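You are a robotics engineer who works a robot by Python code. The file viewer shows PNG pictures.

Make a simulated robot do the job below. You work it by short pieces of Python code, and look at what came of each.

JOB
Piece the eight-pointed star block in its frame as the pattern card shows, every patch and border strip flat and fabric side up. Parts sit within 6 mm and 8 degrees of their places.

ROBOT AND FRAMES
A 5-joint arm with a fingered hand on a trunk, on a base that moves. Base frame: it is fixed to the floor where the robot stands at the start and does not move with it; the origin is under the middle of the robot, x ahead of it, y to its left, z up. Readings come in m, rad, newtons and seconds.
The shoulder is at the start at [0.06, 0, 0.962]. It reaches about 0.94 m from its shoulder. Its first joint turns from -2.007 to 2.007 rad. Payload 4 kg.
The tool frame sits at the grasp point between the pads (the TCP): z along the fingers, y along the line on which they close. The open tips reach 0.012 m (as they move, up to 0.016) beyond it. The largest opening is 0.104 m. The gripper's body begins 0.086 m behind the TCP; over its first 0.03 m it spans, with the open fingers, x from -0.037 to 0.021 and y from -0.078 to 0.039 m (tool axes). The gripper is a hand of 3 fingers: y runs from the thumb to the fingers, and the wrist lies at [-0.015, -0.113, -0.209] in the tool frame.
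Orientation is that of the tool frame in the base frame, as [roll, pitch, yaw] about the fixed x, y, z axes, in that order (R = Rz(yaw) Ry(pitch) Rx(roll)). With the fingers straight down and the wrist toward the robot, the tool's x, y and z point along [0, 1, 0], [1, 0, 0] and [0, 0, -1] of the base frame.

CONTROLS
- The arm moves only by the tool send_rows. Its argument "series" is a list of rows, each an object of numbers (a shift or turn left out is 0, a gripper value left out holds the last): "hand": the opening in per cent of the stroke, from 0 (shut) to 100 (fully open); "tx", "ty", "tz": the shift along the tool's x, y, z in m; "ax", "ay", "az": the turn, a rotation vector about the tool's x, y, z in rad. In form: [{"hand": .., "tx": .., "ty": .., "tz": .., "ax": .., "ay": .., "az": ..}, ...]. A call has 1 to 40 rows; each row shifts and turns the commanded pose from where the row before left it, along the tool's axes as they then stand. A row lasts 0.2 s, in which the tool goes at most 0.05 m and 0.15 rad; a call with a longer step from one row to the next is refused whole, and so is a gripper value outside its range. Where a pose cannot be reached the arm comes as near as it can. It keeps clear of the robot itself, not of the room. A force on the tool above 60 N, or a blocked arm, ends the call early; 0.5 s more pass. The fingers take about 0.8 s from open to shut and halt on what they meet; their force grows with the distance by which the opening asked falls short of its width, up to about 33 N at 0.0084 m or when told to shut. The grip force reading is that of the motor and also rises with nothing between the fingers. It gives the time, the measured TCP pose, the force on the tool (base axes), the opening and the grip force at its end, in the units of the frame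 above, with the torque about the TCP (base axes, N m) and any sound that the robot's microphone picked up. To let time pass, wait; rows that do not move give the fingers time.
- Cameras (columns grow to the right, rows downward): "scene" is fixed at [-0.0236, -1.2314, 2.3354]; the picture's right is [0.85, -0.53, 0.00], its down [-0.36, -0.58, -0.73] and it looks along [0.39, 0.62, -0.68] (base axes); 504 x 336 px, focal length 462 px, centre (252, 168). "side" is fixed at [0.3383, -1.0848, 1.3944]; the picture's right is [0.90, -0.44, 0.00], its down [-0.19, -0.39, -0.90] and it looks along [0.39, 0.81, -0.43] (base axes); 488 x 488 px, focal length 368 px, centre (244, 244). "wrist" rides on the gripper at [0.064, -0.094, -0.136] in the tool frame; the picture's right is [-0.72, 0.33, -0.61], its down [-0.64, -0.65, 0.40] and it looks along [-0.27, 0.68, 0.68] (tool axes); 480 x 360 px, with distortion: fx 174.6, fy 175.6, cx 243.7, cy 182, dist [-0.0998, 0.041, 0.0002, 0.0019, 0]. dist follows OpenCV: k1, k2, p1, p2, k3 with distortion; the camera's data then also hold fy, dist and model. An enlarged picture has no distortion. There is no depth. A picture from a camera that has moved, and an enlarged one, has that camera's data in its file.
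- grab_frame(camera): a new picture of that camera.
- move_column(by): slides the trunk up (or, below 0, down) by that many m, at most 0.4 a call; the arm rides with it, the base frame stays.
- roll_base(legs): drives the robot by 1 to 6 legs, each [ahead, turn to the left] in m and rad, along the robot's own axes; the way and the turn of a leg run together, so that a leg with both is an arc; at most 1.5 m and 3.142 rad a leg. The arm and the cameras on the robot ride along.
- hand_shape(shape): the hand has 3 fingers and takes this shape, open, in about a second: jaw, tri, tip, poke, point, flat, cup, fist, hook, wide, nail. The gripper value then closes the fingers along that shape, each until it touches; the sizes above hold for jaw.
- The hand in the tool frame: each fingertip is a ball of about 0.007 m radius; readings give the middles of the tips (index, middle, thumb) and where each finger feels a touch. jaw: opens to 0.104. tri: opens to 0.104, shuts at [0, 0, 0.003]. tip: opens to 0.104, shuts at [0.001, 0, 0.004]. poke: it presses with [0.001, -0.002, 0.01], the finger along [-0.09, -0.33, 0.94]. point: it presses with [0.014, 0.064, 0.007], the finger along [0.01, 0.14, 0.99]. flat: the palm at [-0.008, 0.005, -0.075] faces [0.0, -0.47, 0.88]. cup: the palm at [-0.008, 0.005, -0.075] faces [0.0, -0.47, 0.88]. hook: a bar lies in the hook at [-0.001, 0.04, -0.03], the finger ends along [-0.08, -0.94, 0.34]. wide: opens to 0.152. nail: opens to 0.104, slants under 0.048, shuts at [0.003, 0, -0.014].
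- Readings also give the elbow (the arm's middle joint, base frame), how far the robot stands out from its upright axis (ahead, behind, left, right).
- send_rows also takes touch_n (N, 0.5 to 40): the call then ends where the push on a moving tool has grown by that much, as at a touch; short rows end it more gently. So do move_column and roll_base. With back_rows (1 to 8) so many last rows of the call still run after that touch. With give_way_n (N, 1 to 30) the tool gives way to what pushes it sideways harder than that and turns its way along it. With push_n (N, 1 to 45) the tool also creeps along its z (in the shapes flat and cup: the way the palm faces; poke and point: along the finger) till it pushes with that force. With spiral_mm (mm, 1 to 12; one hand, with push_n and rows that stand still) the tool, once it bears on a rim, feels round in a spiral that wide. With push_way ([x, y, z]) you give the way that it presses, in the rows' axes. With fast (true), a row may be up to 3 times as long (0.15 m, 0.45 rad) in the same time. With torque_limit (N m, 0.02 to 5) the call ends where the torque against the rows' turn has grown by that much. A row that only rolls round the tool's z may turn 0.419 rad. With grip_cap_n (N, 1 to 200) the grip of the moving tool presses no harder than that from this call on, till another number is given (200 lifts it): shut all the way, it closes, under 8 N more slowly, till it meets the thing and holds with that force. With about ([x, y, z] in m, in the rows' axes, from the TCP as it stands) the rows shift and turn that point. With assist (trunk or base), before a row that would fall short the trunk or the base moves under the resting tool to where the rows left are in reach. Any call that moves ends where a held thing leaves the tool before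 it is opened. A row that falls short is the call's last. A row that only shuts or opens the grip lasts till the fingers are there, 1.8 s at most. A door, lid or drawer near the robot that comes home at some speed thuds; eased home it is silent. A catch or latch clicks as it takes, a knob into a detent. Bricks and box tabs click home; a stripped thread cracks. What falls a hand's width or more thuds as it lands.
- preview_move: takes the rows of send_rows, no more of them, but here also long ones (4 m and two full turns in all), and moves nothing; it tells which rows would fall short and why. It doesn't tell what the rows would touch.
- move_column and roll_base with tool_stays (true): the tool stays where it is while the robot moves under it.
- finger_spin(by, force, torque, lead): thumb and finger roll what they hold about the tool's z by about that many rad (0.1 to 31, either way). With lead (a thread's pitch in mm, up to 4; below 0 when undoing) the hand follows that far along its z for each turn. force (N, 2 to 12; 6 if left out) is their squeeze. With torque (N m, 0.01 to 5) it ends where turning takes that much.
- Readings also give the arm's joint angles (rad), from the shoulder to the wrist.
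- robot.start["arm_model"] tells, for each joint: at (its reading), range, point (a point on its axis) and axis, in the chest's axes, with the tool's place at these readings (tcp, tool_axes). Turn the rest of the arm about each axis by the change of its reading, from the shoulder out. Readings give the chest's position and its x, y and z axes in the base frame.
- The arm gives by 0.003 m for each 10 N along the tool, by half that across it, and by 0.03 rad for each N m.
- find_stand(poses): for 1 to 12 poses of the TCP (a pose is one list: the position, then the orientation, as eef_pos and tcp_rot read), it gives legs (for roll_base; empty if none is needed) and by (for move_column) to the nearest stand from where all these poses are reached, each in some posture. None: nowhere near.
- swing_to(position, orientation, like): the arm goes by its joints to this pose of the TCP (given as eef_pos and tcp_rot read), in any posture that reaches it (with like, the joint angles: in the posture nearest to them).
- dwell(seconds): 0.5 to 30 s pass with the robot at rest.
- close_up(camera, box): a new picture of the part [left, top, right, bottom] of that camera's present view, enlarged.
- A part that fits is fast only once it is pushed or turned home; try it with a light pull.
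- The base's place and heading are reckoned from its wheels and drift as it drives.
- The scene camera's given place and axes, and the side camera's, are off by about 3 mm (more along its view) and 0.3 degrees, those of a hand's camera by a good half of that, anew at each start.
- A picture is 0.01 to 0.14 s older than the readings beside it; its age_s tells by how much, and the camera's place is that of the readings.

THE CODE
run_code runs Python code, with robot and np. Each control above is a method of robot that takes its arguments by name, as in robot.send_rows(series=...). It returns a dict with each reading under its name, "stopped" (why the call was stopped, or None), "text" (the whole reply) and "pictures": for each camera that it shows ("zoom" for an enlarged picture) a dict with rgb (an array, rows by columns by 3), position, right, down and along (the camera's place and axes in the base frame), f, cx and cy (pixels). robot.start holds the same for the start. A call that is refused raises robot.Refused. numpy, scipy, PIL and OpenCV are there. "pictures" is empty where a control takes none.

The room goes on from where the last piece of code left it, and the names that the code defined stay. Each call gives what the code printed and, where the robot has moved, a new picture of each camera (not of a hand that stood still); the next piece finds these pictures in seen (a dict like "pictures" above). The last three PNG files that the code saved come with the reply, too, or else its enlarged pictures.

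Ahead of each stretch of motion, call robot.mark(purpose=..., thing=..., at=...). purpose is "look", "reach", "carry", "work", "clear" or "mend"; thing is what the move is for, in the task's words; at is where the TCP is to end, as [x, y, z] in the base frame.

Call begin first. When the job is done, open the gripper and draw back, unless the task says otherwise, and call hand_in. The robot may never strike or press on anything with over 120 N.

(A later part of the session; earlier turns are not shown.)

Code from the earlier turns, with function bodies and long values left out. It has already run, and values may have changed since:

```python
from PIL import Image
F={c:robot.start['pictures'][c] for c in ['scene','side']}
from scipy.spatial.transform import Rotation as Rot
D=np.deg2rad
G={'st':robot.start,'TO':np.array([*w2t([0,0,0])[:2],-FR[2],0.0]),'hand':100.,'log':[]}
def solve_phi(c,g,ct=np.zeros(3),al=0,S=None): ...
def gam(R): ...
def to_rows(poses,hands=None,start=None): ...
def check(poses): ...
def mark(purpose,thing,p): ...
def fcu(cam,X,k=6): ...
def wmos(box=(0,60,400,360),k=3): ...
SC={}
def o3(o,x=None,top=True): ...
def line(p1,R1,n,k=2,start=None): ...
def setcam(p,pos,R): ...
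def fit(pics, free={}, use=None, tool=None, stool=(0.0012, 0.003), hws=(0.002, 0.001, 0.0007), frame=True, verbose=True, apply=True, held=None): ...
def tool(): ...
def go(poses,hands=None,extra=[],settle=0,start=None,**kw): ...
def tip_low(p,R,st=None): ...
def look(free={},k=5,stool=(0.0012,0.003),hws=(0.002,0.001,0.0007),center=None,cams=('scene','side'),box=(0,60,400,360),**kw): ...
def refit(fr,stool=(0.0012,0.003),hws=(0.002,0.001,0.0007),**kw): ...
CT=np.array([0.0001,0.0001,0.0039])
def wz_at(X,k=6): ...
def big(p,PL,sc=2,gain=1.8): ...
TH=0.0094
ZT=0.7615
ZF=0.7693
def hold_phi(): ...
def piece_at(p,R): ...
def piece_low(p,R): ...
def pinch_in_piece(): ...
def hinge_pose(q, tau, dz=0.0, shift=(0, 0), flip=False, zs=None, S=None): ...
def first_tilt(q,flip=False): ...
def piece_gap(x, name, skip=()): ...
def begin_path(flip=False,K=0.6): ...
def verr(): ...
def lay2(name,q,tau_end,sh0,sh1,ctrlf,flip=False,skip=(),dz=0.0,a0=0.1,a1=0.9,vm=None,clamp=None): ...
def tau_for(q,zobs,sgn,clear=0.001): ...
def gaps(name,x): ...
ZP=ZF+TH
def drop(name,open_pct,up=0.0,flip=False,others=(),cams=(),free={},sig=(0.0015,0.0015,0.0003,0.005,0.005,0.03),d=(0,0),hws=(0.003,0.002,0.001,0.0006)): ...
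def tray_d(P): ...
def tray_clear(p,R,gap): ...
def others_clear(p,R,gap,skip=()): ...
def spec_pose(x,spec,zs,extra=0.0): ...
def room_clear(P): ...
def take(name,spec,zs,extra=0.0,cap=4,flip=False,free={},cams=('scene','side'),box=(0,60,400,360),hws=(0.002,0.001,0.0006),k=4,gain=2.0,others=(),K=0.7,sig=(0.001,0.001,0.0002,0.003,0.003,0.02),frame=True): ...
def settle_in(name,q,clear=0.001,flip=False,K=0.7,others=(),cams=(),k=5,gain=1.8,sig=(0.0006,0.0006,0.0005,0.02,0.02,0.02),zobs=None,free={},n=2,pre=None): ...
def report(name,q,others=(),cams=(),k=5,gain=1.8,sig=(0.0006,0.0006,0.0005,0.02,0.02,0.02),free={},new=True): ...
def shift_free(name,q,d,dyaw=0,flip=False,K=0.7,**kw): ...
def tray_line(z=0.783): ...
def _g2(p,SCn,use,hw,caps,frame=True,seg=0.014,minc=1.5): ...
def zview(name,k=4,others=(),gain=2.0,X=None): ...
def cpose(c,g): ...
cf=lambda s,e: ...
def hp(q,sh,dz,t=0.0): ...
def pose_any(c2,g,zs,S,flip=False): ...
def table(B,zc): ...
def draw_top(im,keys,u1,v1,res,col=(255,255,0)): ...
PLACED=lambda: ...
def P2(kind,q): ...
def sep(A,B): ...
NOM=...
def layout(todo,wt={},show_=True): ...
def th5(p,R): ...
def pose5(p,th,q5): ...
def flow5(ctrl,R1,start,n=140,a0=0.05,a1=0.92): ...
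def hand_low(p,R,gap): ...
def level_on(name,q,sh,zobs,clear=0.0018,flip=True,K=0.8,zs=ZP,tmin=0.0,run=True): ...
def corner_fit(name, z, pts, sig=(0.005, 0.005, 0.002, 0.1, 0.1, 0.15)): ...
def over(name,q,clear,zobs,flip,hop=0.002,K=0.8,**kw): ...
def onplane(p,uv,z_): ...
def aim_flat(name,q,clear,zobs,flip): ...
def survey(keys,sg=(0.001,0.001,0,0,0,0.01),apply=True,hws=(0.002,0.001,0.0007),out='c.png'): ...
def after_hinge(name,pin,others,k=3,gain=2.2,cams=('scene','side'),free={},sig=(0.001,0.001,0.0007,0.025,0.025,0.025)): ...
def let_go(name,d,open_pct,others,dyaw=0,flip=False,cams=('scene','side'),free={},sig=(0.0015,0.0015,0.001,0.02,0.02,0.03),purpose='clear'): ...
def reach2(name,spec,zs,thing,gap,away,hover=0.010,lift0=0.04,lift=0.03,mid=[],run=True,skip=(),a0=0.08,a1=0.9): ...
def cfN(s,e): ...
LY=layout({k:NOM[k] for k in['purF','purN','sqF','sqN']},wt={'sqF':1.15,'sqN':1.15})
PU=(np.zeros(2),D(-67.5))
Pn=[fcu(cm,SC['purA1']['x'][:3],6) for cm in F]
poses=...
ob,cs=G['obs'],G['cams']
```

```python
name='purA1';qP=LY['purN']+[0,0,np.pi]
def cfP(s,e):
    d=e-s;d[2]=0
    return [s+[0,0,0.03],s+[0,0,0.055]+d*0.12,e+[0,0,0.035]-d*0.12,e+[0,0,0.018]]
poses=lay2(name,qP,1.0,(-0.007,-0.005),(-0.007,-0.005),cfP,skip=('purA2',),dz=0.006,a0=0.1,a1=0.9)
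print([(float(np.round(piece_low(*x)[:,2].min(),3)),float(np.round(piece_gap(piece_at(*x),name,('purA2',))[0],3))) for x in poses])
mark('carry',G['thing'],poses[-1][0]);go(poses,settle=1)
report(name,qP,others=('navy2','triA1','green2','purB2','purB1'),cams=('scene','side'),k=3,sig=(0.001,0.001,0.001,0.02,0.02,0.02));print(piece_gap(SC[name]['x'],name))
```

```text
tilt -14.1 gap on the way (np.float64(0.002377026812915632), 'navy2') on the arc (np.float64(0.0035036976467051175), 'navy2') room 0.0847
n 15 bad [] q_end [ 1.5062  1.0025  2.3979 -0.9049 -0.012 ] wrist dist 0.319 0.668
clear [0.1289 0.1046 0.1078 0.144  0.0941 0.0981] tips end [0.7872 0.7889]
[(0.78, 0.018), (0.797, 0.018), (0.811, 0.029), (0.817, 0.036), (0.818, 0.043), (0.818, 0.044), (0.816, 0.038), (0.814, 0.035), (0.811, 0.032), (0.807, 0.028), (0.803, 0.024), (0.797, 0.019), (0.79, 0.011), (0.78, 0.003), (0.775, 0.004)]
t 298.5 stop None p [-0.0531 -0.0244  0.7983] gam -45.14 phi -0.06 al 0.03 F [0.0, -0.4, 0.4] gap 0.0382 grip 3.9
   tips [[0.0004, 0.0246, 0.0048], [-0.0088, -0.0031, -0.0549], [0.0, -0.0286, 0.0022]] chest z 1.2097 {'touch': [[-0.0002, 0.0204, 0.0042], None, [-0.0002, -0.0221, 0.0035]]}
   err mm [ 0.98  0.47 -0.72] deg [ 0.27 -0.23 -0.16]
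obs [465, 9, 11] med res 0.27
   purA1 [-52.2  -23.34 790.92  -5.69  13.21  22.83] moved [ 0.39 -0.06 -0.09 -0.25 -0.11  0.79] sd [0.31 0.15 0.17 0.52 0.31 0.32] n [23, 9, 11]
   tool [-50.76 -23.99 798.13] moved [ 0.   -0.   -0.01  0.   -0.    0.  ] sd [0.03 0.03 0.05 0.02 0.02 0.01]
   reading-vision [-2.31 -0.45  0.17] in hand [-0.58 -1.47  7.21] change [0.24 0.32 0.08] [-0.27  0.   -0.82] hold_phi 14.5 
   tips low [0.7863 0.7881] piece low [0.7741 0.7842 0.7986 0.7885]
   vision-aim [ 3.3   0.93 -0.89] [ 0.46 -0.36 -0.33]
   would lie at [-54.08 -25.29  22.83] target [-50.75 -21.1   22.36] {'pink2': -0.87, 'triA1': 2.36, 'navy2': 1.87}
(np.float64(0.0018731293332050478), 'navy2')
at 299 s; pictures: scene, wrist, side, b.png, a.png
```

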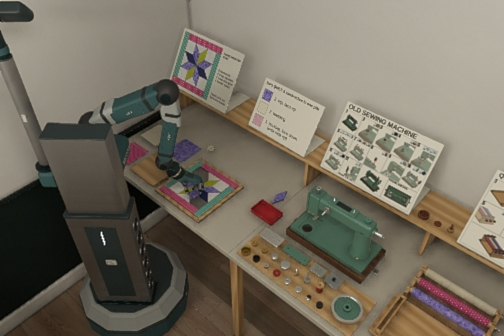

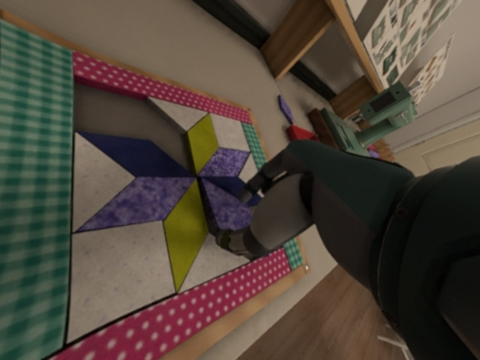

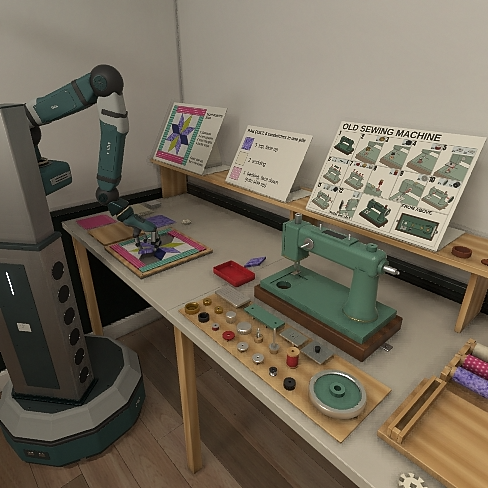

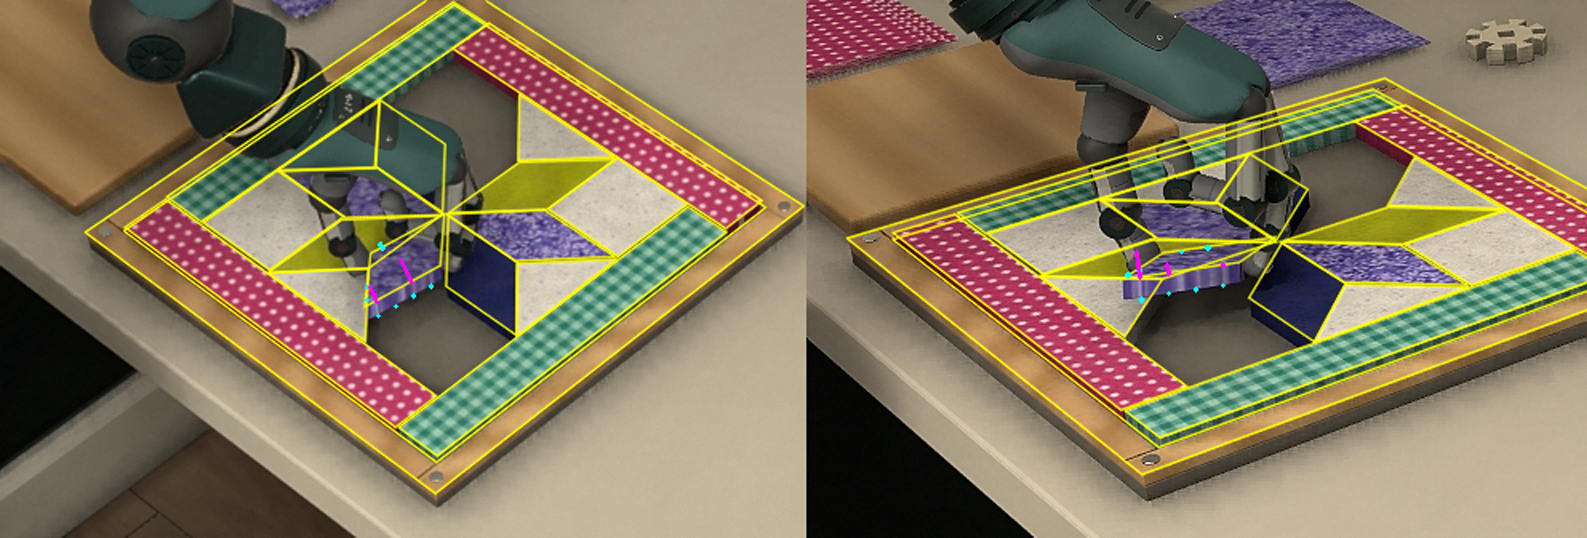

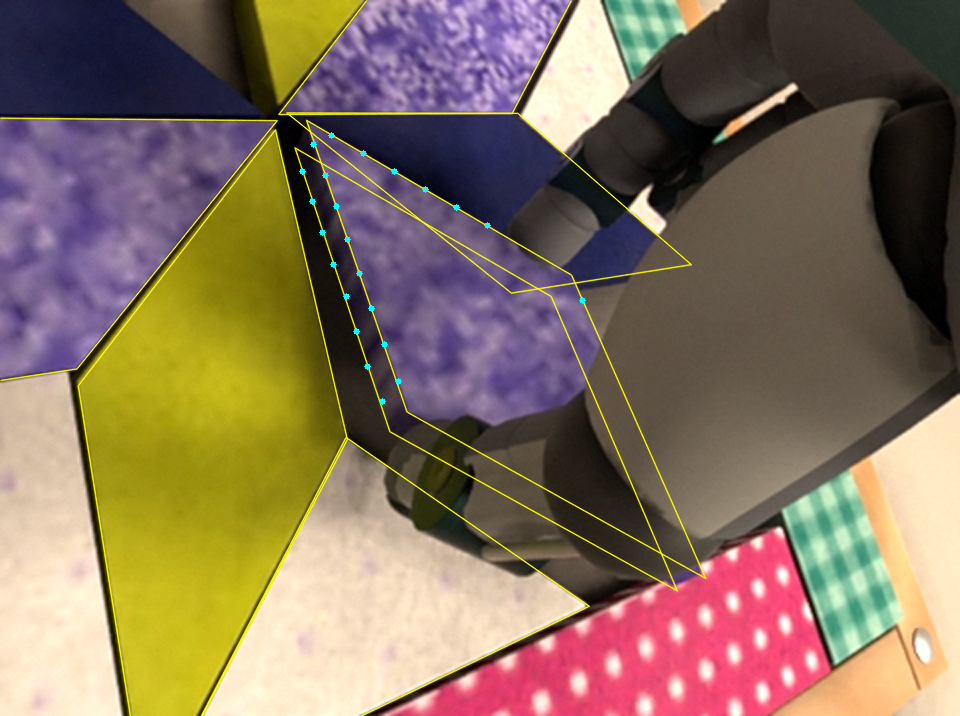

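```python
G['st']['fingertips'][2][2]=0.0035
te=tau_for(qP,(ZP,ZP+0.0008),-1,0.002);t0=first_tilt(qP);print(np.degrees([t0,te]))
for sh in[(0,0),(-0.0005,-0.0003)]:
    h=hinge_pose(qP,te,0,sh);print(sh,piece_gap(h[2],name),gaps(name,np.r_[qP[:2]+sh,ZF+TH/2,0,0,qP[2]]))
sh=np.array([-0.0005,-0.0003]);a=hinge_pose(qP,t0,0.0015,sh+[-0.001,-0.001]);h=hinge_pose(qP,te,0,sh);s0=begin_path(False,0.85);print(np.round((h[0]-s0[0])*1e3,2))
pin=pinch_in_piece();mark('carry',G['thing'],h[0]);go(line(*a[:2],2,start=s0)+[h[:2]],settle=1)
after_hinge(name,pin,('navy2','triA1','green2','purB2','purB1'),gain=1.8)
```

```text
[-13.547  -13.7711]
(0, 0) (np.float64(0.0002662711015702404), 'purB2') {'pink2': 2.28, 'green1': 2.48, 'green2': 1.69, 'triA1': 1.36, 'navy1': 3.19, 'navy2': 2.05, 'purB1': 1.25, 'purB2': 1.48}
(-0.0005, -0.0003) (np.float64(0.0003643450241135423), 'purB2') {'pink2': 1.78, 'green1': 3.05, 'green2': 1.99, 'triA1': 1.22, 'navy1': 3.49, 'navy2': 2.2, 'purB1': 1.57, 'purB2': 1.98}
[ 3.2   3.77 -5.36]
t 299.5 stop None p [-0.0495 -0.0193  0.791 ] gam -45.66 phi 0.69 al -0.03 F [-0.2, -0.4, -0.6] gap 0.0387 grip 3.4
   tips [[0.0004, 0.0246, 0.0048], [-0.0088, -0.0031, -0.0549], [0.0004, -0.0276, 0.003]] chest z 1.2097 {'touch': [[-0.0008, 0.0199, 0.003], None, [0.0, -0.0208, 0.0037]]}
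   err mm [-1.49  1.04 -1.9 ] deg [-0.21  0.16  0.17]
tilt now -13.3
obs [463, 9, 12] med res 0.26
   purA1 [-49.62 -19.17 785.36  -5.04  12.48  22.  ] moved [ 0.51 -0.11  0.06 -0.1   0.18 -0.41] sd [0.33 0.19 0.18 0.54 0.33 0.35] n [15, 9, 12]
   tool [-48.77 -19.83 792.52] moved [-0. -0. -0.  0. -0.  0.] sd [0.03 0.03 0.05 0.02 0.02 0.01]
   reading-vision [-0.77  0.51 -1.52] in hand [-0.26 -1.05  7.15] change [ 0.29  0.44 -0.05] [-0.03 -0.2   0.41] hold_phi 14.3 
   tips low [0.7807 0.7817] piece low [0.7692 0.7789 0.7923 0.7827]
   vision-aim [-0.72  0.53 -0.38] [0.01 0.1  0.15]
[[-0.0017 -0.0008  0.7692]
 [-0.0589  0.0004  0.7789]
 [-0.0991 -0.039   0.7923]
 [-0.0419 -0.0403  0.7827]] [-51.39 -20.88  22.  ] {'pink2': 1.52, 'green1': 2.91, 'green2': 1.42, 'triA1': 0.46, 'navy1': 3.29, 'navy2': 2.35, 'purB1': 1.43, 'purB2': 1.99} (np.float64(0.00033558944146975514), 'purB1')
at 300 s; pictures: scene, wrist, side, b.png, a.png
```

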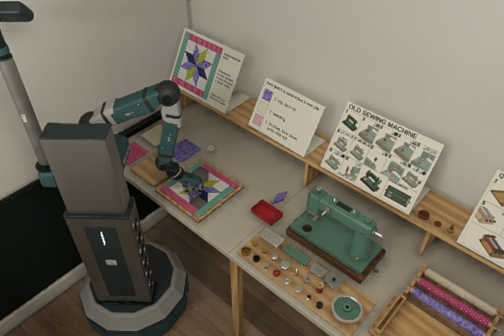

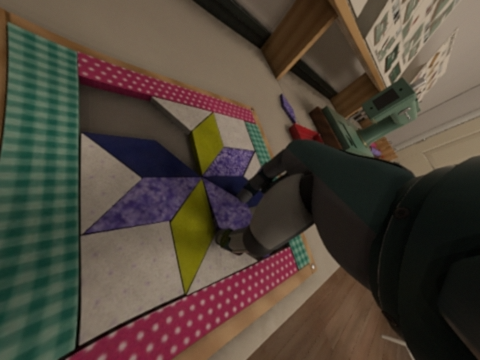

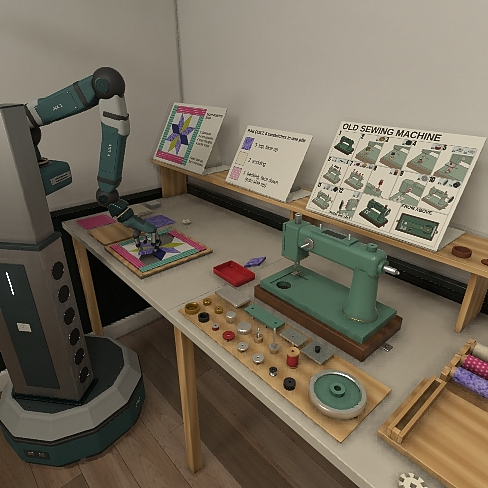

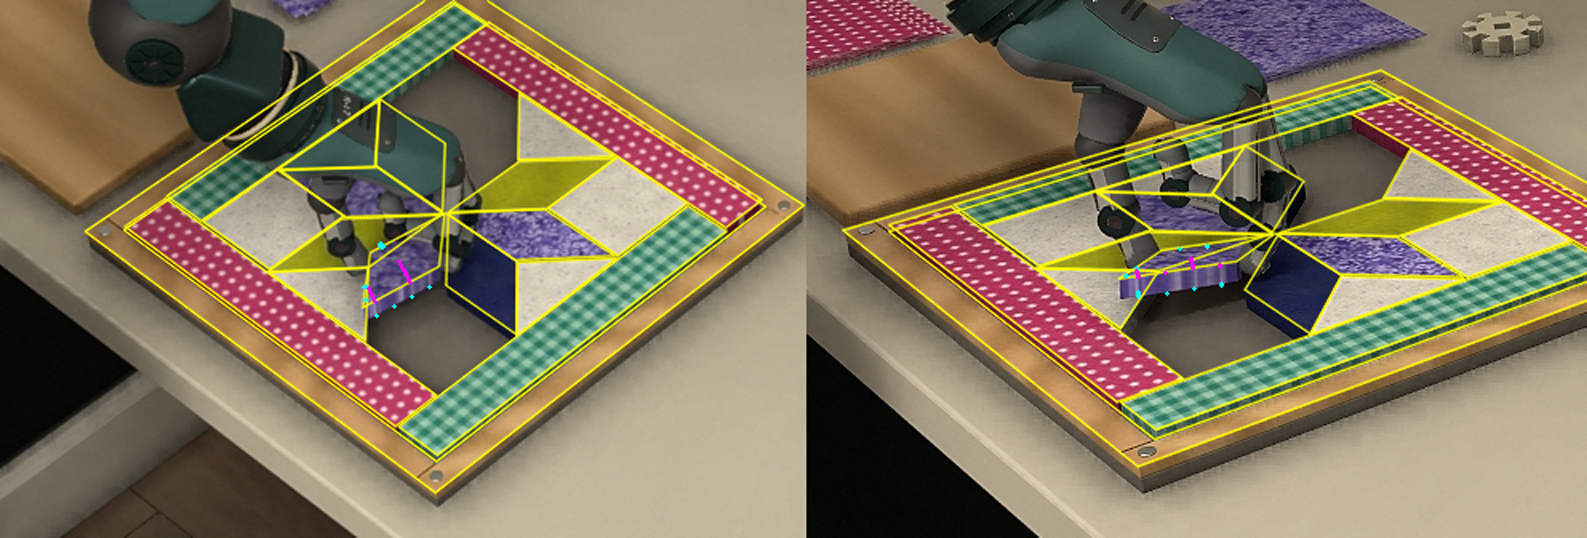

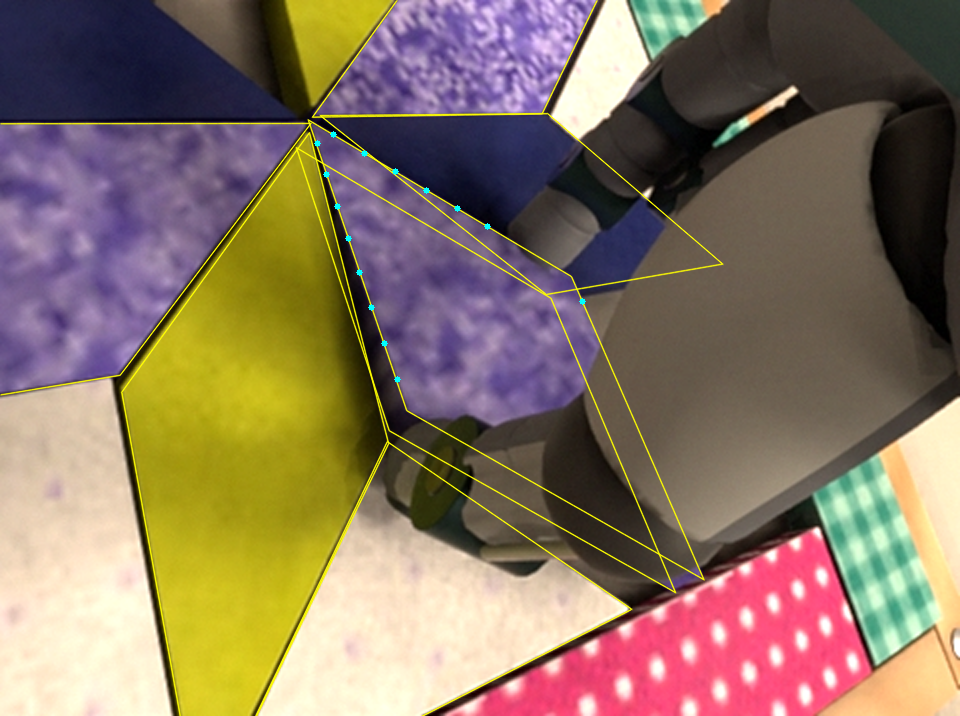

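```python
def nudge(name,d,dyaw,others,K=0.85,gain=1.8,k=3):
    p,R=tool();e=solve_phi(p+R@CT+np.array(d),gam(R)+dyaw,CT,np.arcsin(-R[2,1]))[:2];s0=begin_path(False,K);print('move',np.round((e[0]-s0[0])*1e3,2),np.round(np.degrees(Rot.from_matrix(e[1]@s0[1].T).as_rotvec()),2))
    pin=pinch_in_piece();mark('carry',G['thing'],e[0]);go([e],settle=1);after_hinge(name,pin,others,gain=gain,k=k,sig=(0.0006,0.0006,0.0005,0.015,0.015,0.012))
nudge(name,[0.0007,-0.0004,0.0],D(0.45),('navy2','triA1','green2','purB2','purB1'))
```

```text
move [ 0.61 -0.3  -0.06] [-0.24  0.26  0.56]
t 300.0 stop None p [-0.0506 -0.0195  0.7935] gam -44.86 phi 0.40 al -0.02 F [0.3, 0.2, 0.1] gap 0.0387 grip 3.9
   tips [[0.0004, 0.0246, 0.0048], [-0.0088, -0.0031, -0.0549], [0.0004, -0.0276, 0.003]] chest z 1.2097 {'touch': [[0.0, 0.0205, 0.0032], None, [-0.0004, -0.0212, 0.0028]]}
   err mm [-2.59  0.69  0.98] deg [-0.16  0.03  0.37]
tilt now -13.8
obs [465, 10, 12] med res 0.27
   purA1 [-49.02 -20.26 786.41  -5.38  12.73  22.4 ] moved [-0.07  0.02 -0.01 -0.13 -0.05 -0.09] sd [0.31 0.18 0.16 0.49 0.32 0.31] n [19, 10, 12]
   tool [-48.07 -20.89 793.57] moved [ 0.  0. -0.  0.  0. -0.] sd [0.03 0.03 0.05 0.02 0.02 0.01]
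   reading-vision [-2.57  1.36 -0.07] in hand [-0.3  -1.11  7.16] change [-0.04 -0.06  0.01] [-0.14 -0.    0.07] hold_phi 14.3 
   tips low [0.7818 0.7827] piece low [0.7701 0.7798 0.7936 0.7839]
   vision-aim [-0.02 -0.67  1.06] [-0.02 -0.    0.05]
[[-0.0013 -0.0017  0.7701]
 [-0.0584 -0.0008  0.7798]
 [-0.0983 -0.0405  0.7936]
 [-0.0412 -0.0414  0.7839]] [-50.82 -22.07  22.4 ] {'pink2': 2.23, 'green1': 3.19, 'green2': 2.67, 'triA1': 2.05, 'navy1': 4.12, 'navy2': 1.45, 'purB1': 2.18, 'purB2': 1.57} (np.float64(0.0003709026521627594), 'purB2')
at 300 s; pictures: scene, wrist, side, b.png, a.png
```

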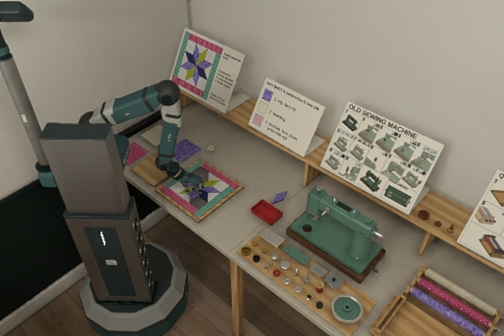

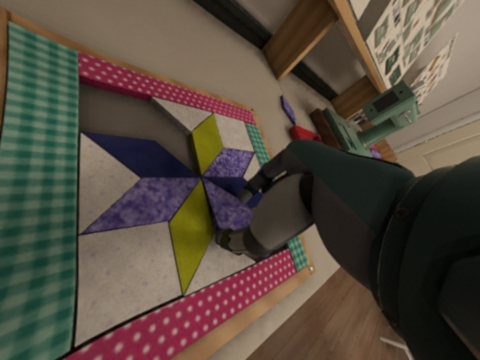

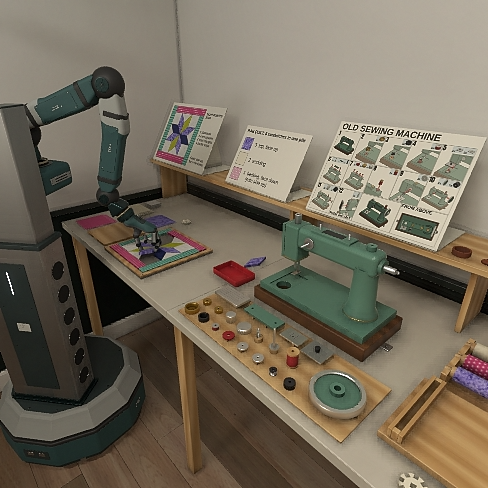

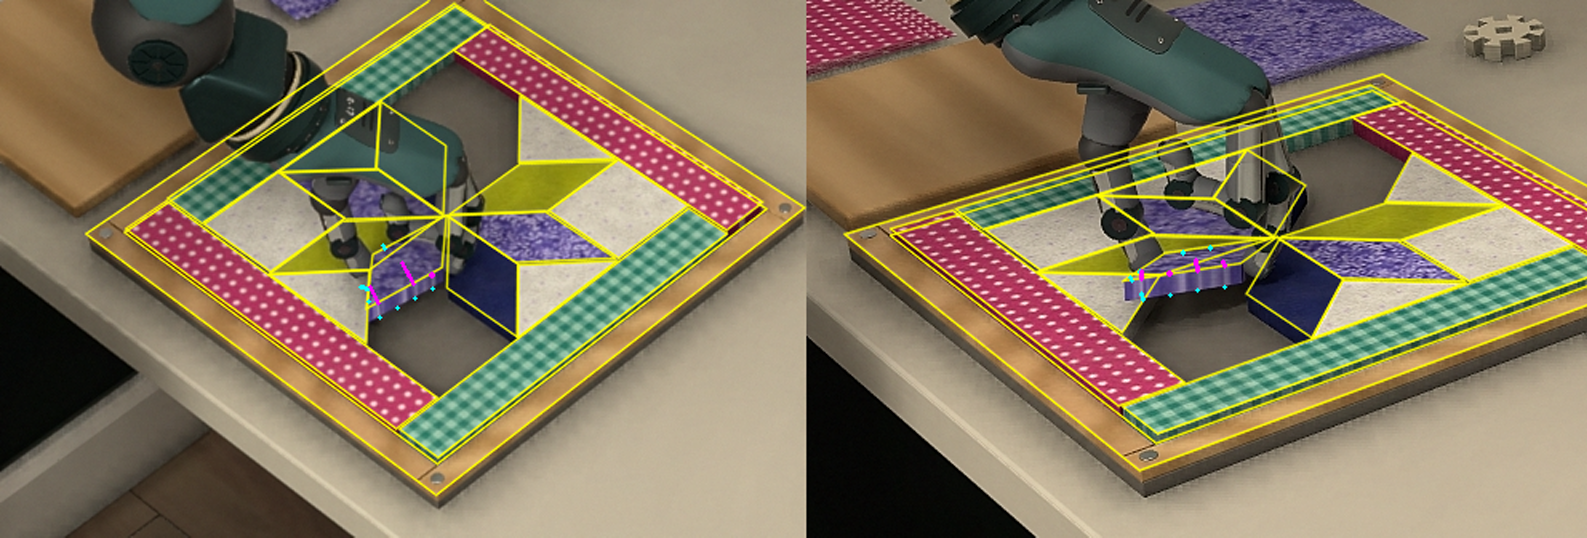

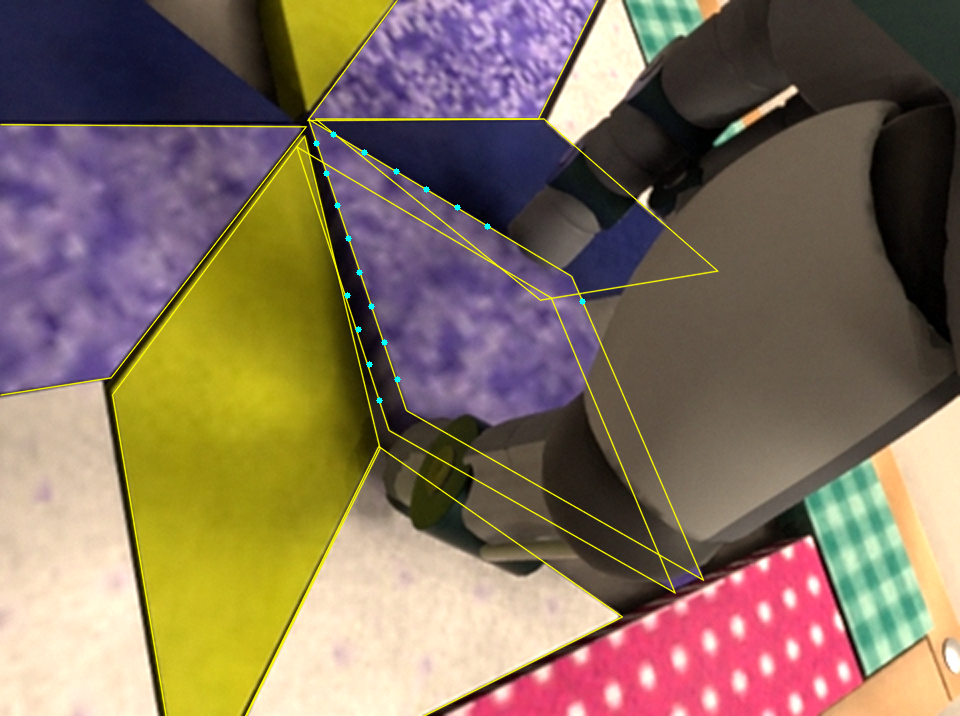

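```python
drop(name,50,others=('navy2','triA1','green2','purB2','purB1'),cams=('scene','side'),sig=(0.0015,0.0015,0.001,0.02,0.02,0.03));print(np.round(o3(SC[name],top=False),4))
```

```text
t 301.3 stop None p [-0.0507 -0.0195  0.7934] gam -44.86 phi 0.40 al -0.02 F [0.0, 0.3, -0.2] gap 0.0514 grip 0.1
   tips [[-0.0005, 0.0323, 0.0045], [-0.009, -0.0048, -0.0481], [0.0004, -0.0344, 0.0033]] chest z 1.2097 {}
obs [457, 13, 14] med res 0.29
   purA1 [-52.41 -21.19 773.6   -0.08  -0.56  20.52] moved [-1.6   0.88 -0.4  -0.08 -0.56 -1.88] sd [0.33 0.2  0.16 0.61 0.4  0.43] n [17, 13, 14]
   tool [-48.15 -20.81 793.52] moved [ 0. -0.  0.  0.  0.  0.] sd [0.03 0.03 0.05 0.02 0.02 0.01]
   gaps {'pink2': -0.05, 'green1': 4.44, 'green2': 1.53, 'triA1': -1.3, 'navy1': 4.96, 'navy2': 1.62, 'purB1': 2.99, 'purB2': 2.58}
[[-0.0022 -0.0024  0.7694]
 [-0.0601 -0.0004  0.7689]
 [-0.1025 -0.04    0.7684]
 [-0.0446 -0.0419  0.7689]]
at 301 s; pictures: scene, wrist, side, b.png, a.png
```

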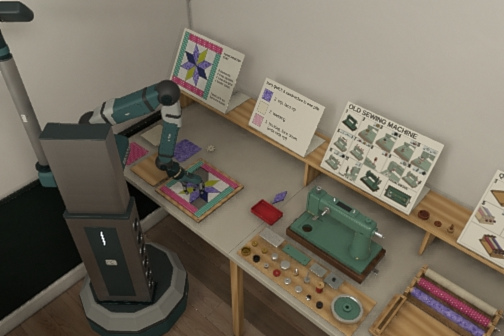

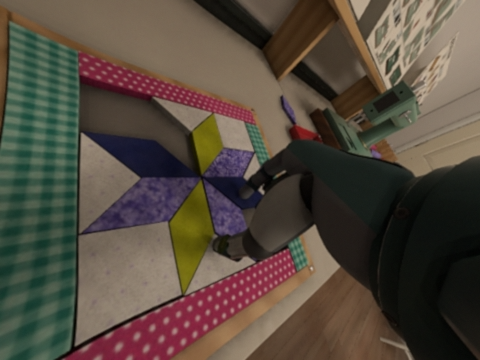

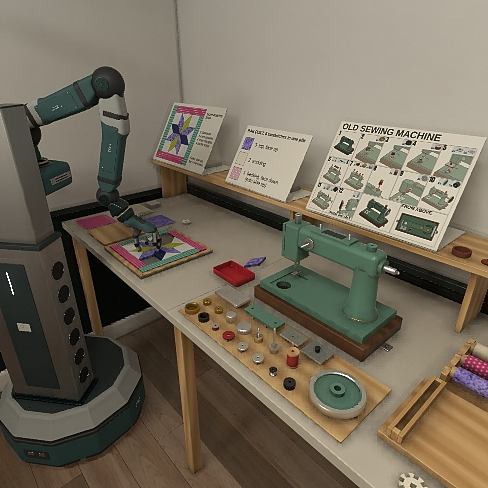

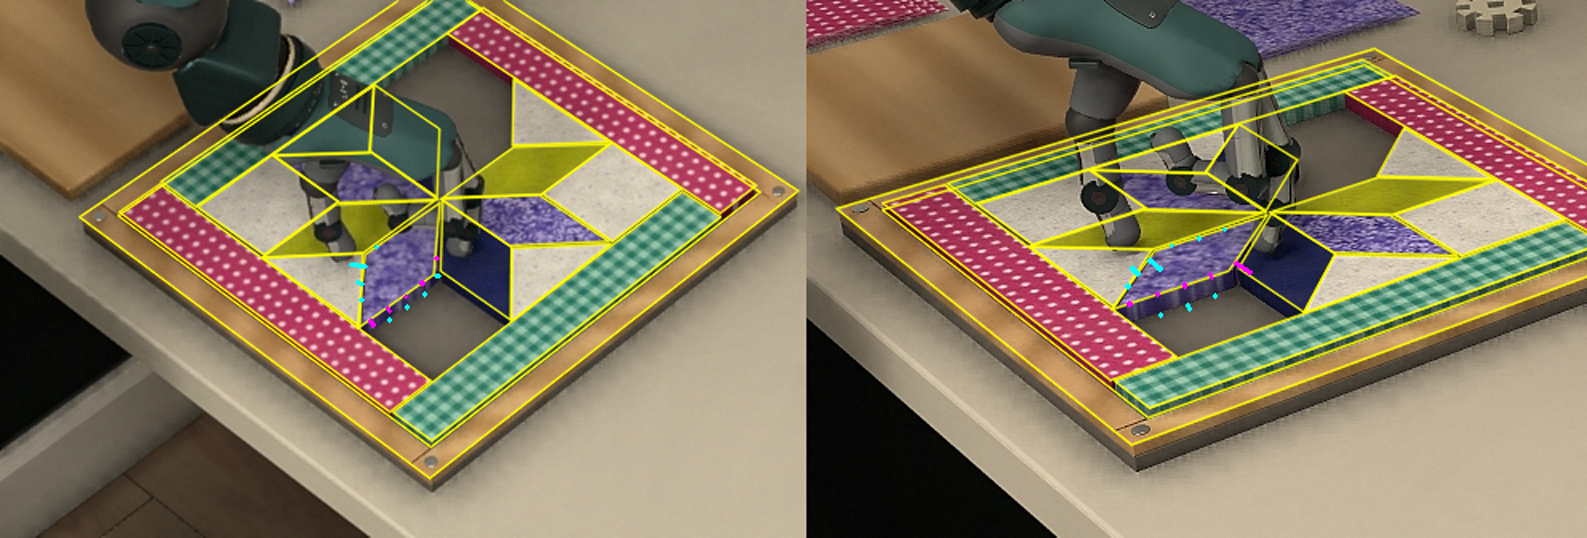

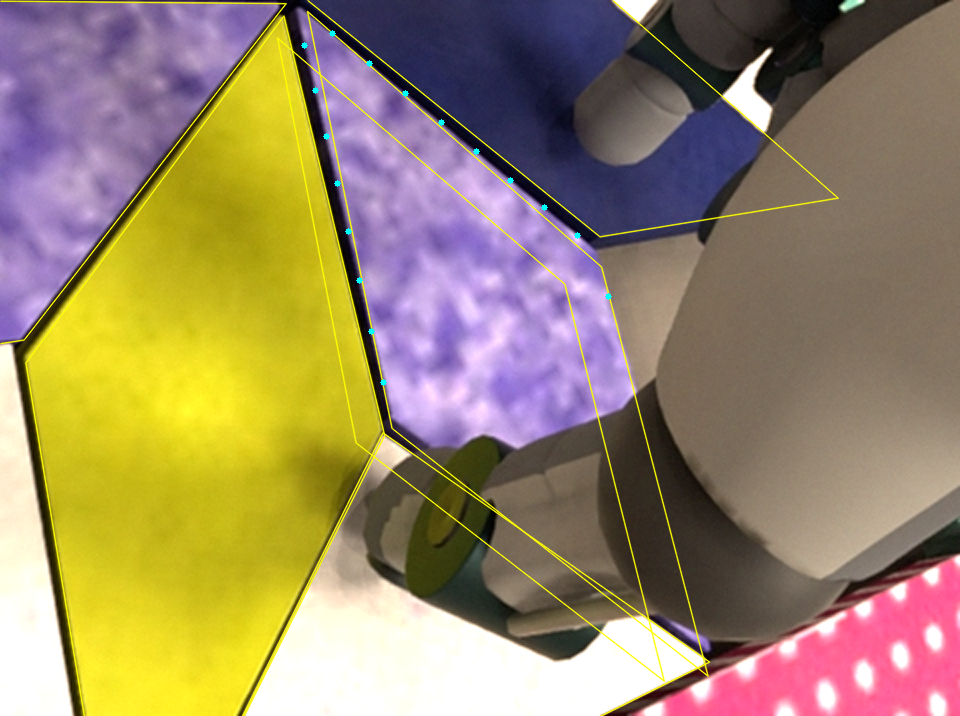

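```python
z=wz_at(SC[name]['x'][:3],k=4);z=setcam(z,*(lambda tl:(z['position'],np.column_stack([z['right'],z['down'],z['along']])))(tool())) if False else z
SC[name]['x'][2:5]=[ZF+TH/2,0,0]
corner_fit(name,z,[(0,True,(295,4)),(3,True,(599,256)),(1,True,(396,420)),(2,True,(713,655))],sig=(0.003,0.003,1e-6,1e-6,1e-6,0.05))
print(gaps(name,SC[name]['x']));zview(name,others=('navy2','triA1','green2'),gain=1.6)
LY=layout({k:NOM[k] for k in['purF','sqF','sqN']},wt={'sqF':1.15,'sqN':1.15})
```

```text
[-50.9 -21.2 774.    0.   -0.   22.1] [ 2.  1. -1. -3. -2. -0.  2.  1.]
{'pink2': 2.02, 'green1': 2.78, 'green2': 1.78, 'triA1': 1.12, 'navy1': 3.52, 'navy2': 1.9, 'purB1': 1.57, 'purB2': 1.58}
purF [49.98 21.2  22.23] {'green1': 1.4, 'purA1': 2.0, 'navy1': 1.4, 'purB1': 1.4, 'purB2': 1.1, 'triB2': 1.2, 'sqF': 1.1}
sqF [71.42 71.82 -0.2 ] {'purF': 1.1, 'teal1': 1.0, 'pink1': 1.8, 'triA2': 2.3, 'navy1': 1.4, 'triB2': 1.3}
sqN [-71.51 -72.04   0.01] {'teal2': 1.2, 'pink2': 1.9, 'purA1': 1.1, 'navy2': 2.2, 'triB1': 2.0}
at 301 s; pictures: a.png
```

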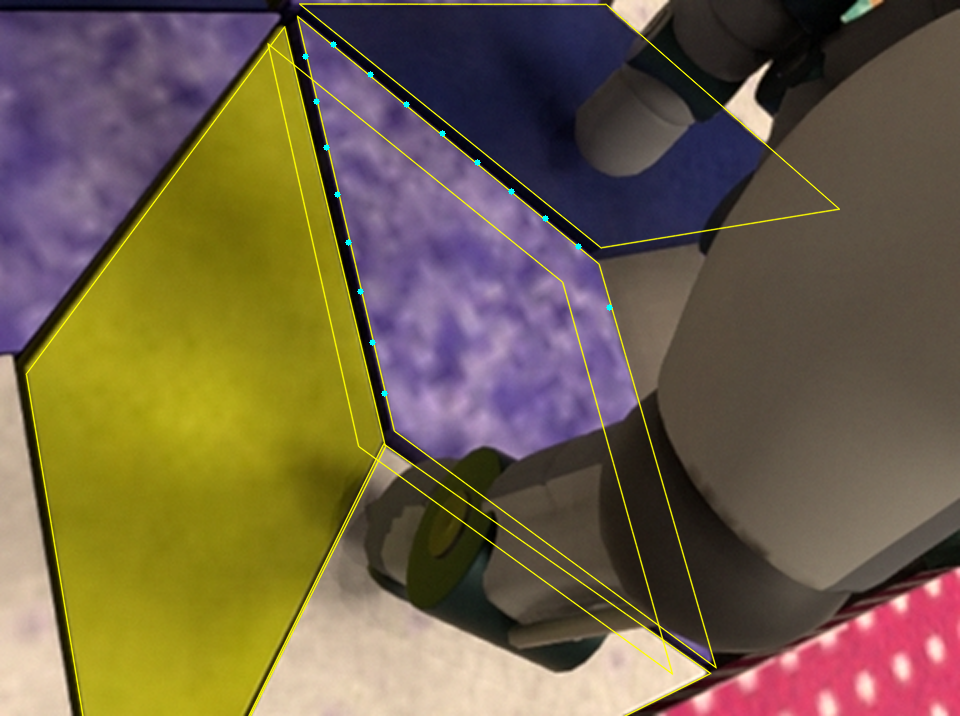

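```python
IX=np.array([0.0,0.0325,0.0041]);p,R=tool();g=gam(R);Pn=o3(SC[name]);up_=-0.0535;ve=np.interp(up_,[Pn[2,0],Pn[3,0]],[Pn[2,1],Pn[3,1]]);print(ve)
cB=np.array([up_,ve-0.0070,ZP+0.0003]);cA=cB+[0,-0.0035,0];c0=cA+[0.003,0,0.0105];cC=cB+[0.0003,0.0024,0]
W0=solve_phi(c0,g,IX,D(3))[:2];A,B,C=[solve_phi(c,g,IX,D(10))[:2] for c in(cA,cB,cC)]
s0=begin_path(False,0.8);poses=line(*W0,2,start=s0)+line(*A,2,start=W0)+[B,C];assert check(poses)
for x_ in poses: print(np.round(x_[0]+x_[1]@IX,4),np.round(tip_low(*x_),4),others_clear(*x_,0.052,(name,)))
mark('work','purple diamond patch',C[0]);go(poses,settle=1,touch_n=3)
G['pics']=[wmos((0,0,400,360))];xs,tl=fit(G['pics'],free={},use=[k for k in PLACED() if k!=name],verbose=False);G['tool']=tl;verr()
z=wz_at(SC[name]['x'][:3],k=4);Image.fromarray(big(z,[o3(SC[k]) for k in('green2','navy2','triA1',name)],sc=2,gain=1.6)).save('a.png')
```

```text
-0.041670784081810956
n 6 bad [] q_end [ 1.5432  0.9712  2.3511 -0.6526 -0.0498] wrist dist 0.322 0.34
[-0.0378 -0.0479  0.7893] [0.7819 0.784 ] (0.0024, 'navy2')
[-0.0505 -0.0522  0.7895] [0.7821 0.7859] (0.0025, 'navy2')
[-0.052  -0.0522  0.7842] [0.7769 0.7847] (0.0015, 'navy2')
[-0.0535 -0.0522  0.779 ] [0.7717 0.7835] (0.0002, 'navy2')
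[-0.0535 -0.0487  0.779 ] [0.7717 0.7835] (0.0002, 'navy2')
[-0.0532 -0.0463  0.779 ] [0.7717 0.7835] (0.0002, 'navy2')
t 303.6 stop None p [-0.0761 -0.0229  0.7877] gam -44.93 phi -1.45 al 9.77 F [0.1, -0.7, 0.5] gap 0.052 grip 0.1
   tips [[-0.0005, 0.0323, 0.0045], [-0.0085, -0.0041, -0.0465], [0.0004, -0.0344, 0.0033]] chest z 1.2097 {}
   err mm [-1.    1.06 -0.98] deg [-0.26 -0.06  0.44]
   vision-aim [ 1.    0.93 -0.53] [ 0.04 -0.09  0.2 ]
at 304 s; pictures: scene, wrist, side, a.png
```

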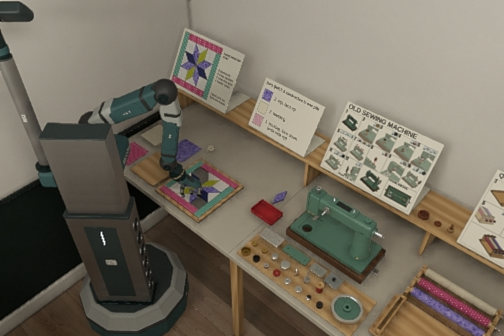

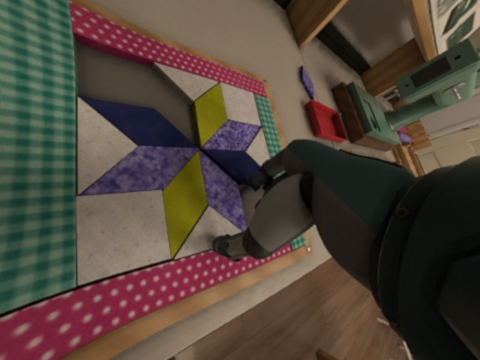

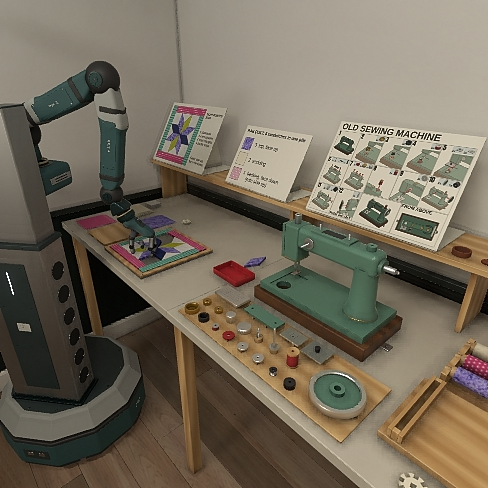

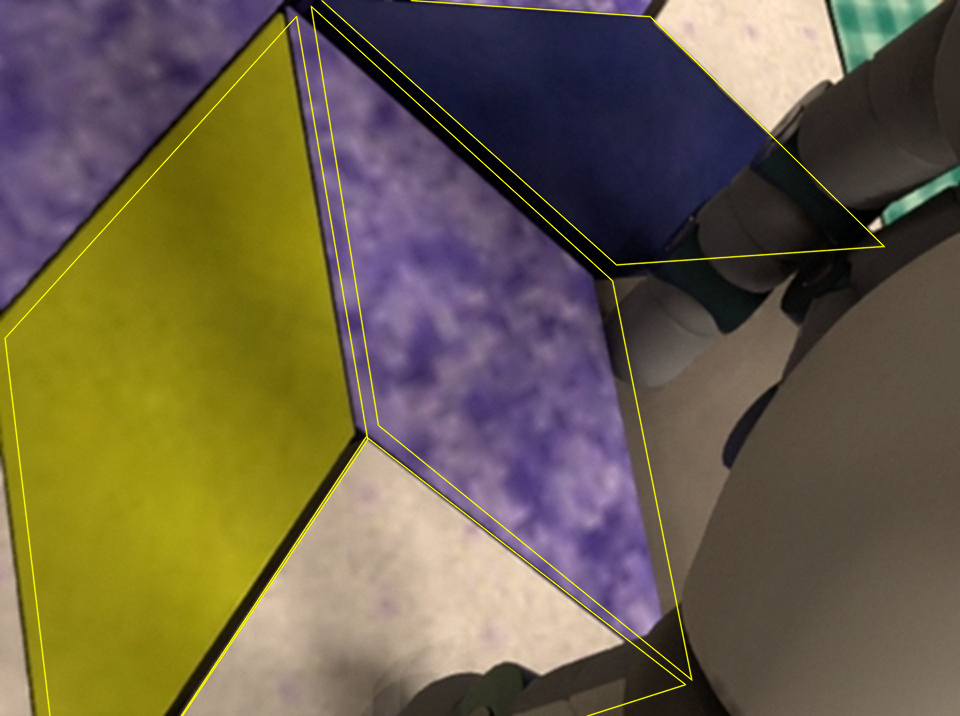

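```python
SC['purA1']['x'][:2]+=[0.0008,0.003];SC['green2']['x'][:2]+=[0.0003,0.0014]
ks=['purA1','green2','purB1','sqA2','triA1','navy1'];G['fine']=tuple(ks)
G['pics']=G['pics'][:1]+[fcu(cm,np.array([-0.03,0.01,ZP]),5) for cm in F]
refit({k:[0.0007,0.0007,0,0,0,0.008] for k in ks},stool=(0.0005,0.0015),tool=tool(),hws=(0.0009,0.0006,0.0005));G['fine']=()
z=wz_at(np.array([-0.035,0.0,ZP]),k=3);Image.fromarray(big(z,[o3(SC[k]) for k in PLACED()],sc=3,gain=1.6)).save('a.png')
LY=layout({k:NOM[k] for k in['purF','sqF','sqN']},wt={'sqF':1.15,'sqN':1.15})
```

```text
obs [549, 30, 39] med res 0.27
   purA1 [-50.7  -18.05 774.     0.    -0.    22.31] moved [-0.56  0.17  0.    0.    0.    0.18] sd [0.23 0.16 0.   0.   0.   0.23] n [25, 9, 9]
   green2 [-51.91  23.46 774.     0.     0.   -22.1 ] moved [0.31 0.48 0.   0.   0.   0.14] sd [0.15 0.09 0.   0.   0.   0.14] n [32, 1, 2]
   purB1 [-20.67  51.33 773.98  -0.     0.   112.91] moved [0.42 1.15 0.   0.   0.   0.92] sd [0.18 0.22 0.   0.   0.   0.2 ] n [32, 0, 2]
   sqA2 [-71.15  72.9  774.04  -0.01   0.06  90.42] moved [-0.08  0.85  0.    0.    0.    0.03] sd [0.07 0.06 0.   0.   0.   0.15] n [32, 6, 9]
   triA1 [-87.99   1.15 773.95  -0.08  -0.1    0.32] moved [-0.22  0.27  0.    0.    0.   -0.37] sd [0.09 0.14 0.   0.   0.   0.21] n [17, 10, 11]
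   navy1 [ 20.44  51.96 774.     0.     0.    67.85] moved [ 0.1  -0.01  0.    0.    0.    0.25] sd [0.1  0.19 0.   0.   0.   0.17] n [32, 4, 6]
   tool [-74.16 -22.95 788.13] moved [-0.03  0.07 -0.01 -0.05 -0.03 -0.02] sd [0.03 0.03 0.06 0.02 0.02 0.01]
purF [50.37 21.19 22.32] {'green1': 1.3, 'purA1': 2.4, 'navy1': 1.5, 'purB1': 1.3, 'purB2': 1.1, 'triB2': 1.0, 'sqF': 1.1}
sqF [71.47 71.82 -0.16] {'purF': 1.1, 'teal1': 1.0, 'pink1': 1.8, 'triA2': 2.4, 'navy1': 1.3, 'triB2': 1.3}
sqN [-71.39 -71.19   0.05] {'teal2': 2.0, 'pink2': 2.0, 'triA1': 2.2, 'navy2': 2.1, 'triB1': 2.3}
at 304 s; pictures: b.png, a.png
```

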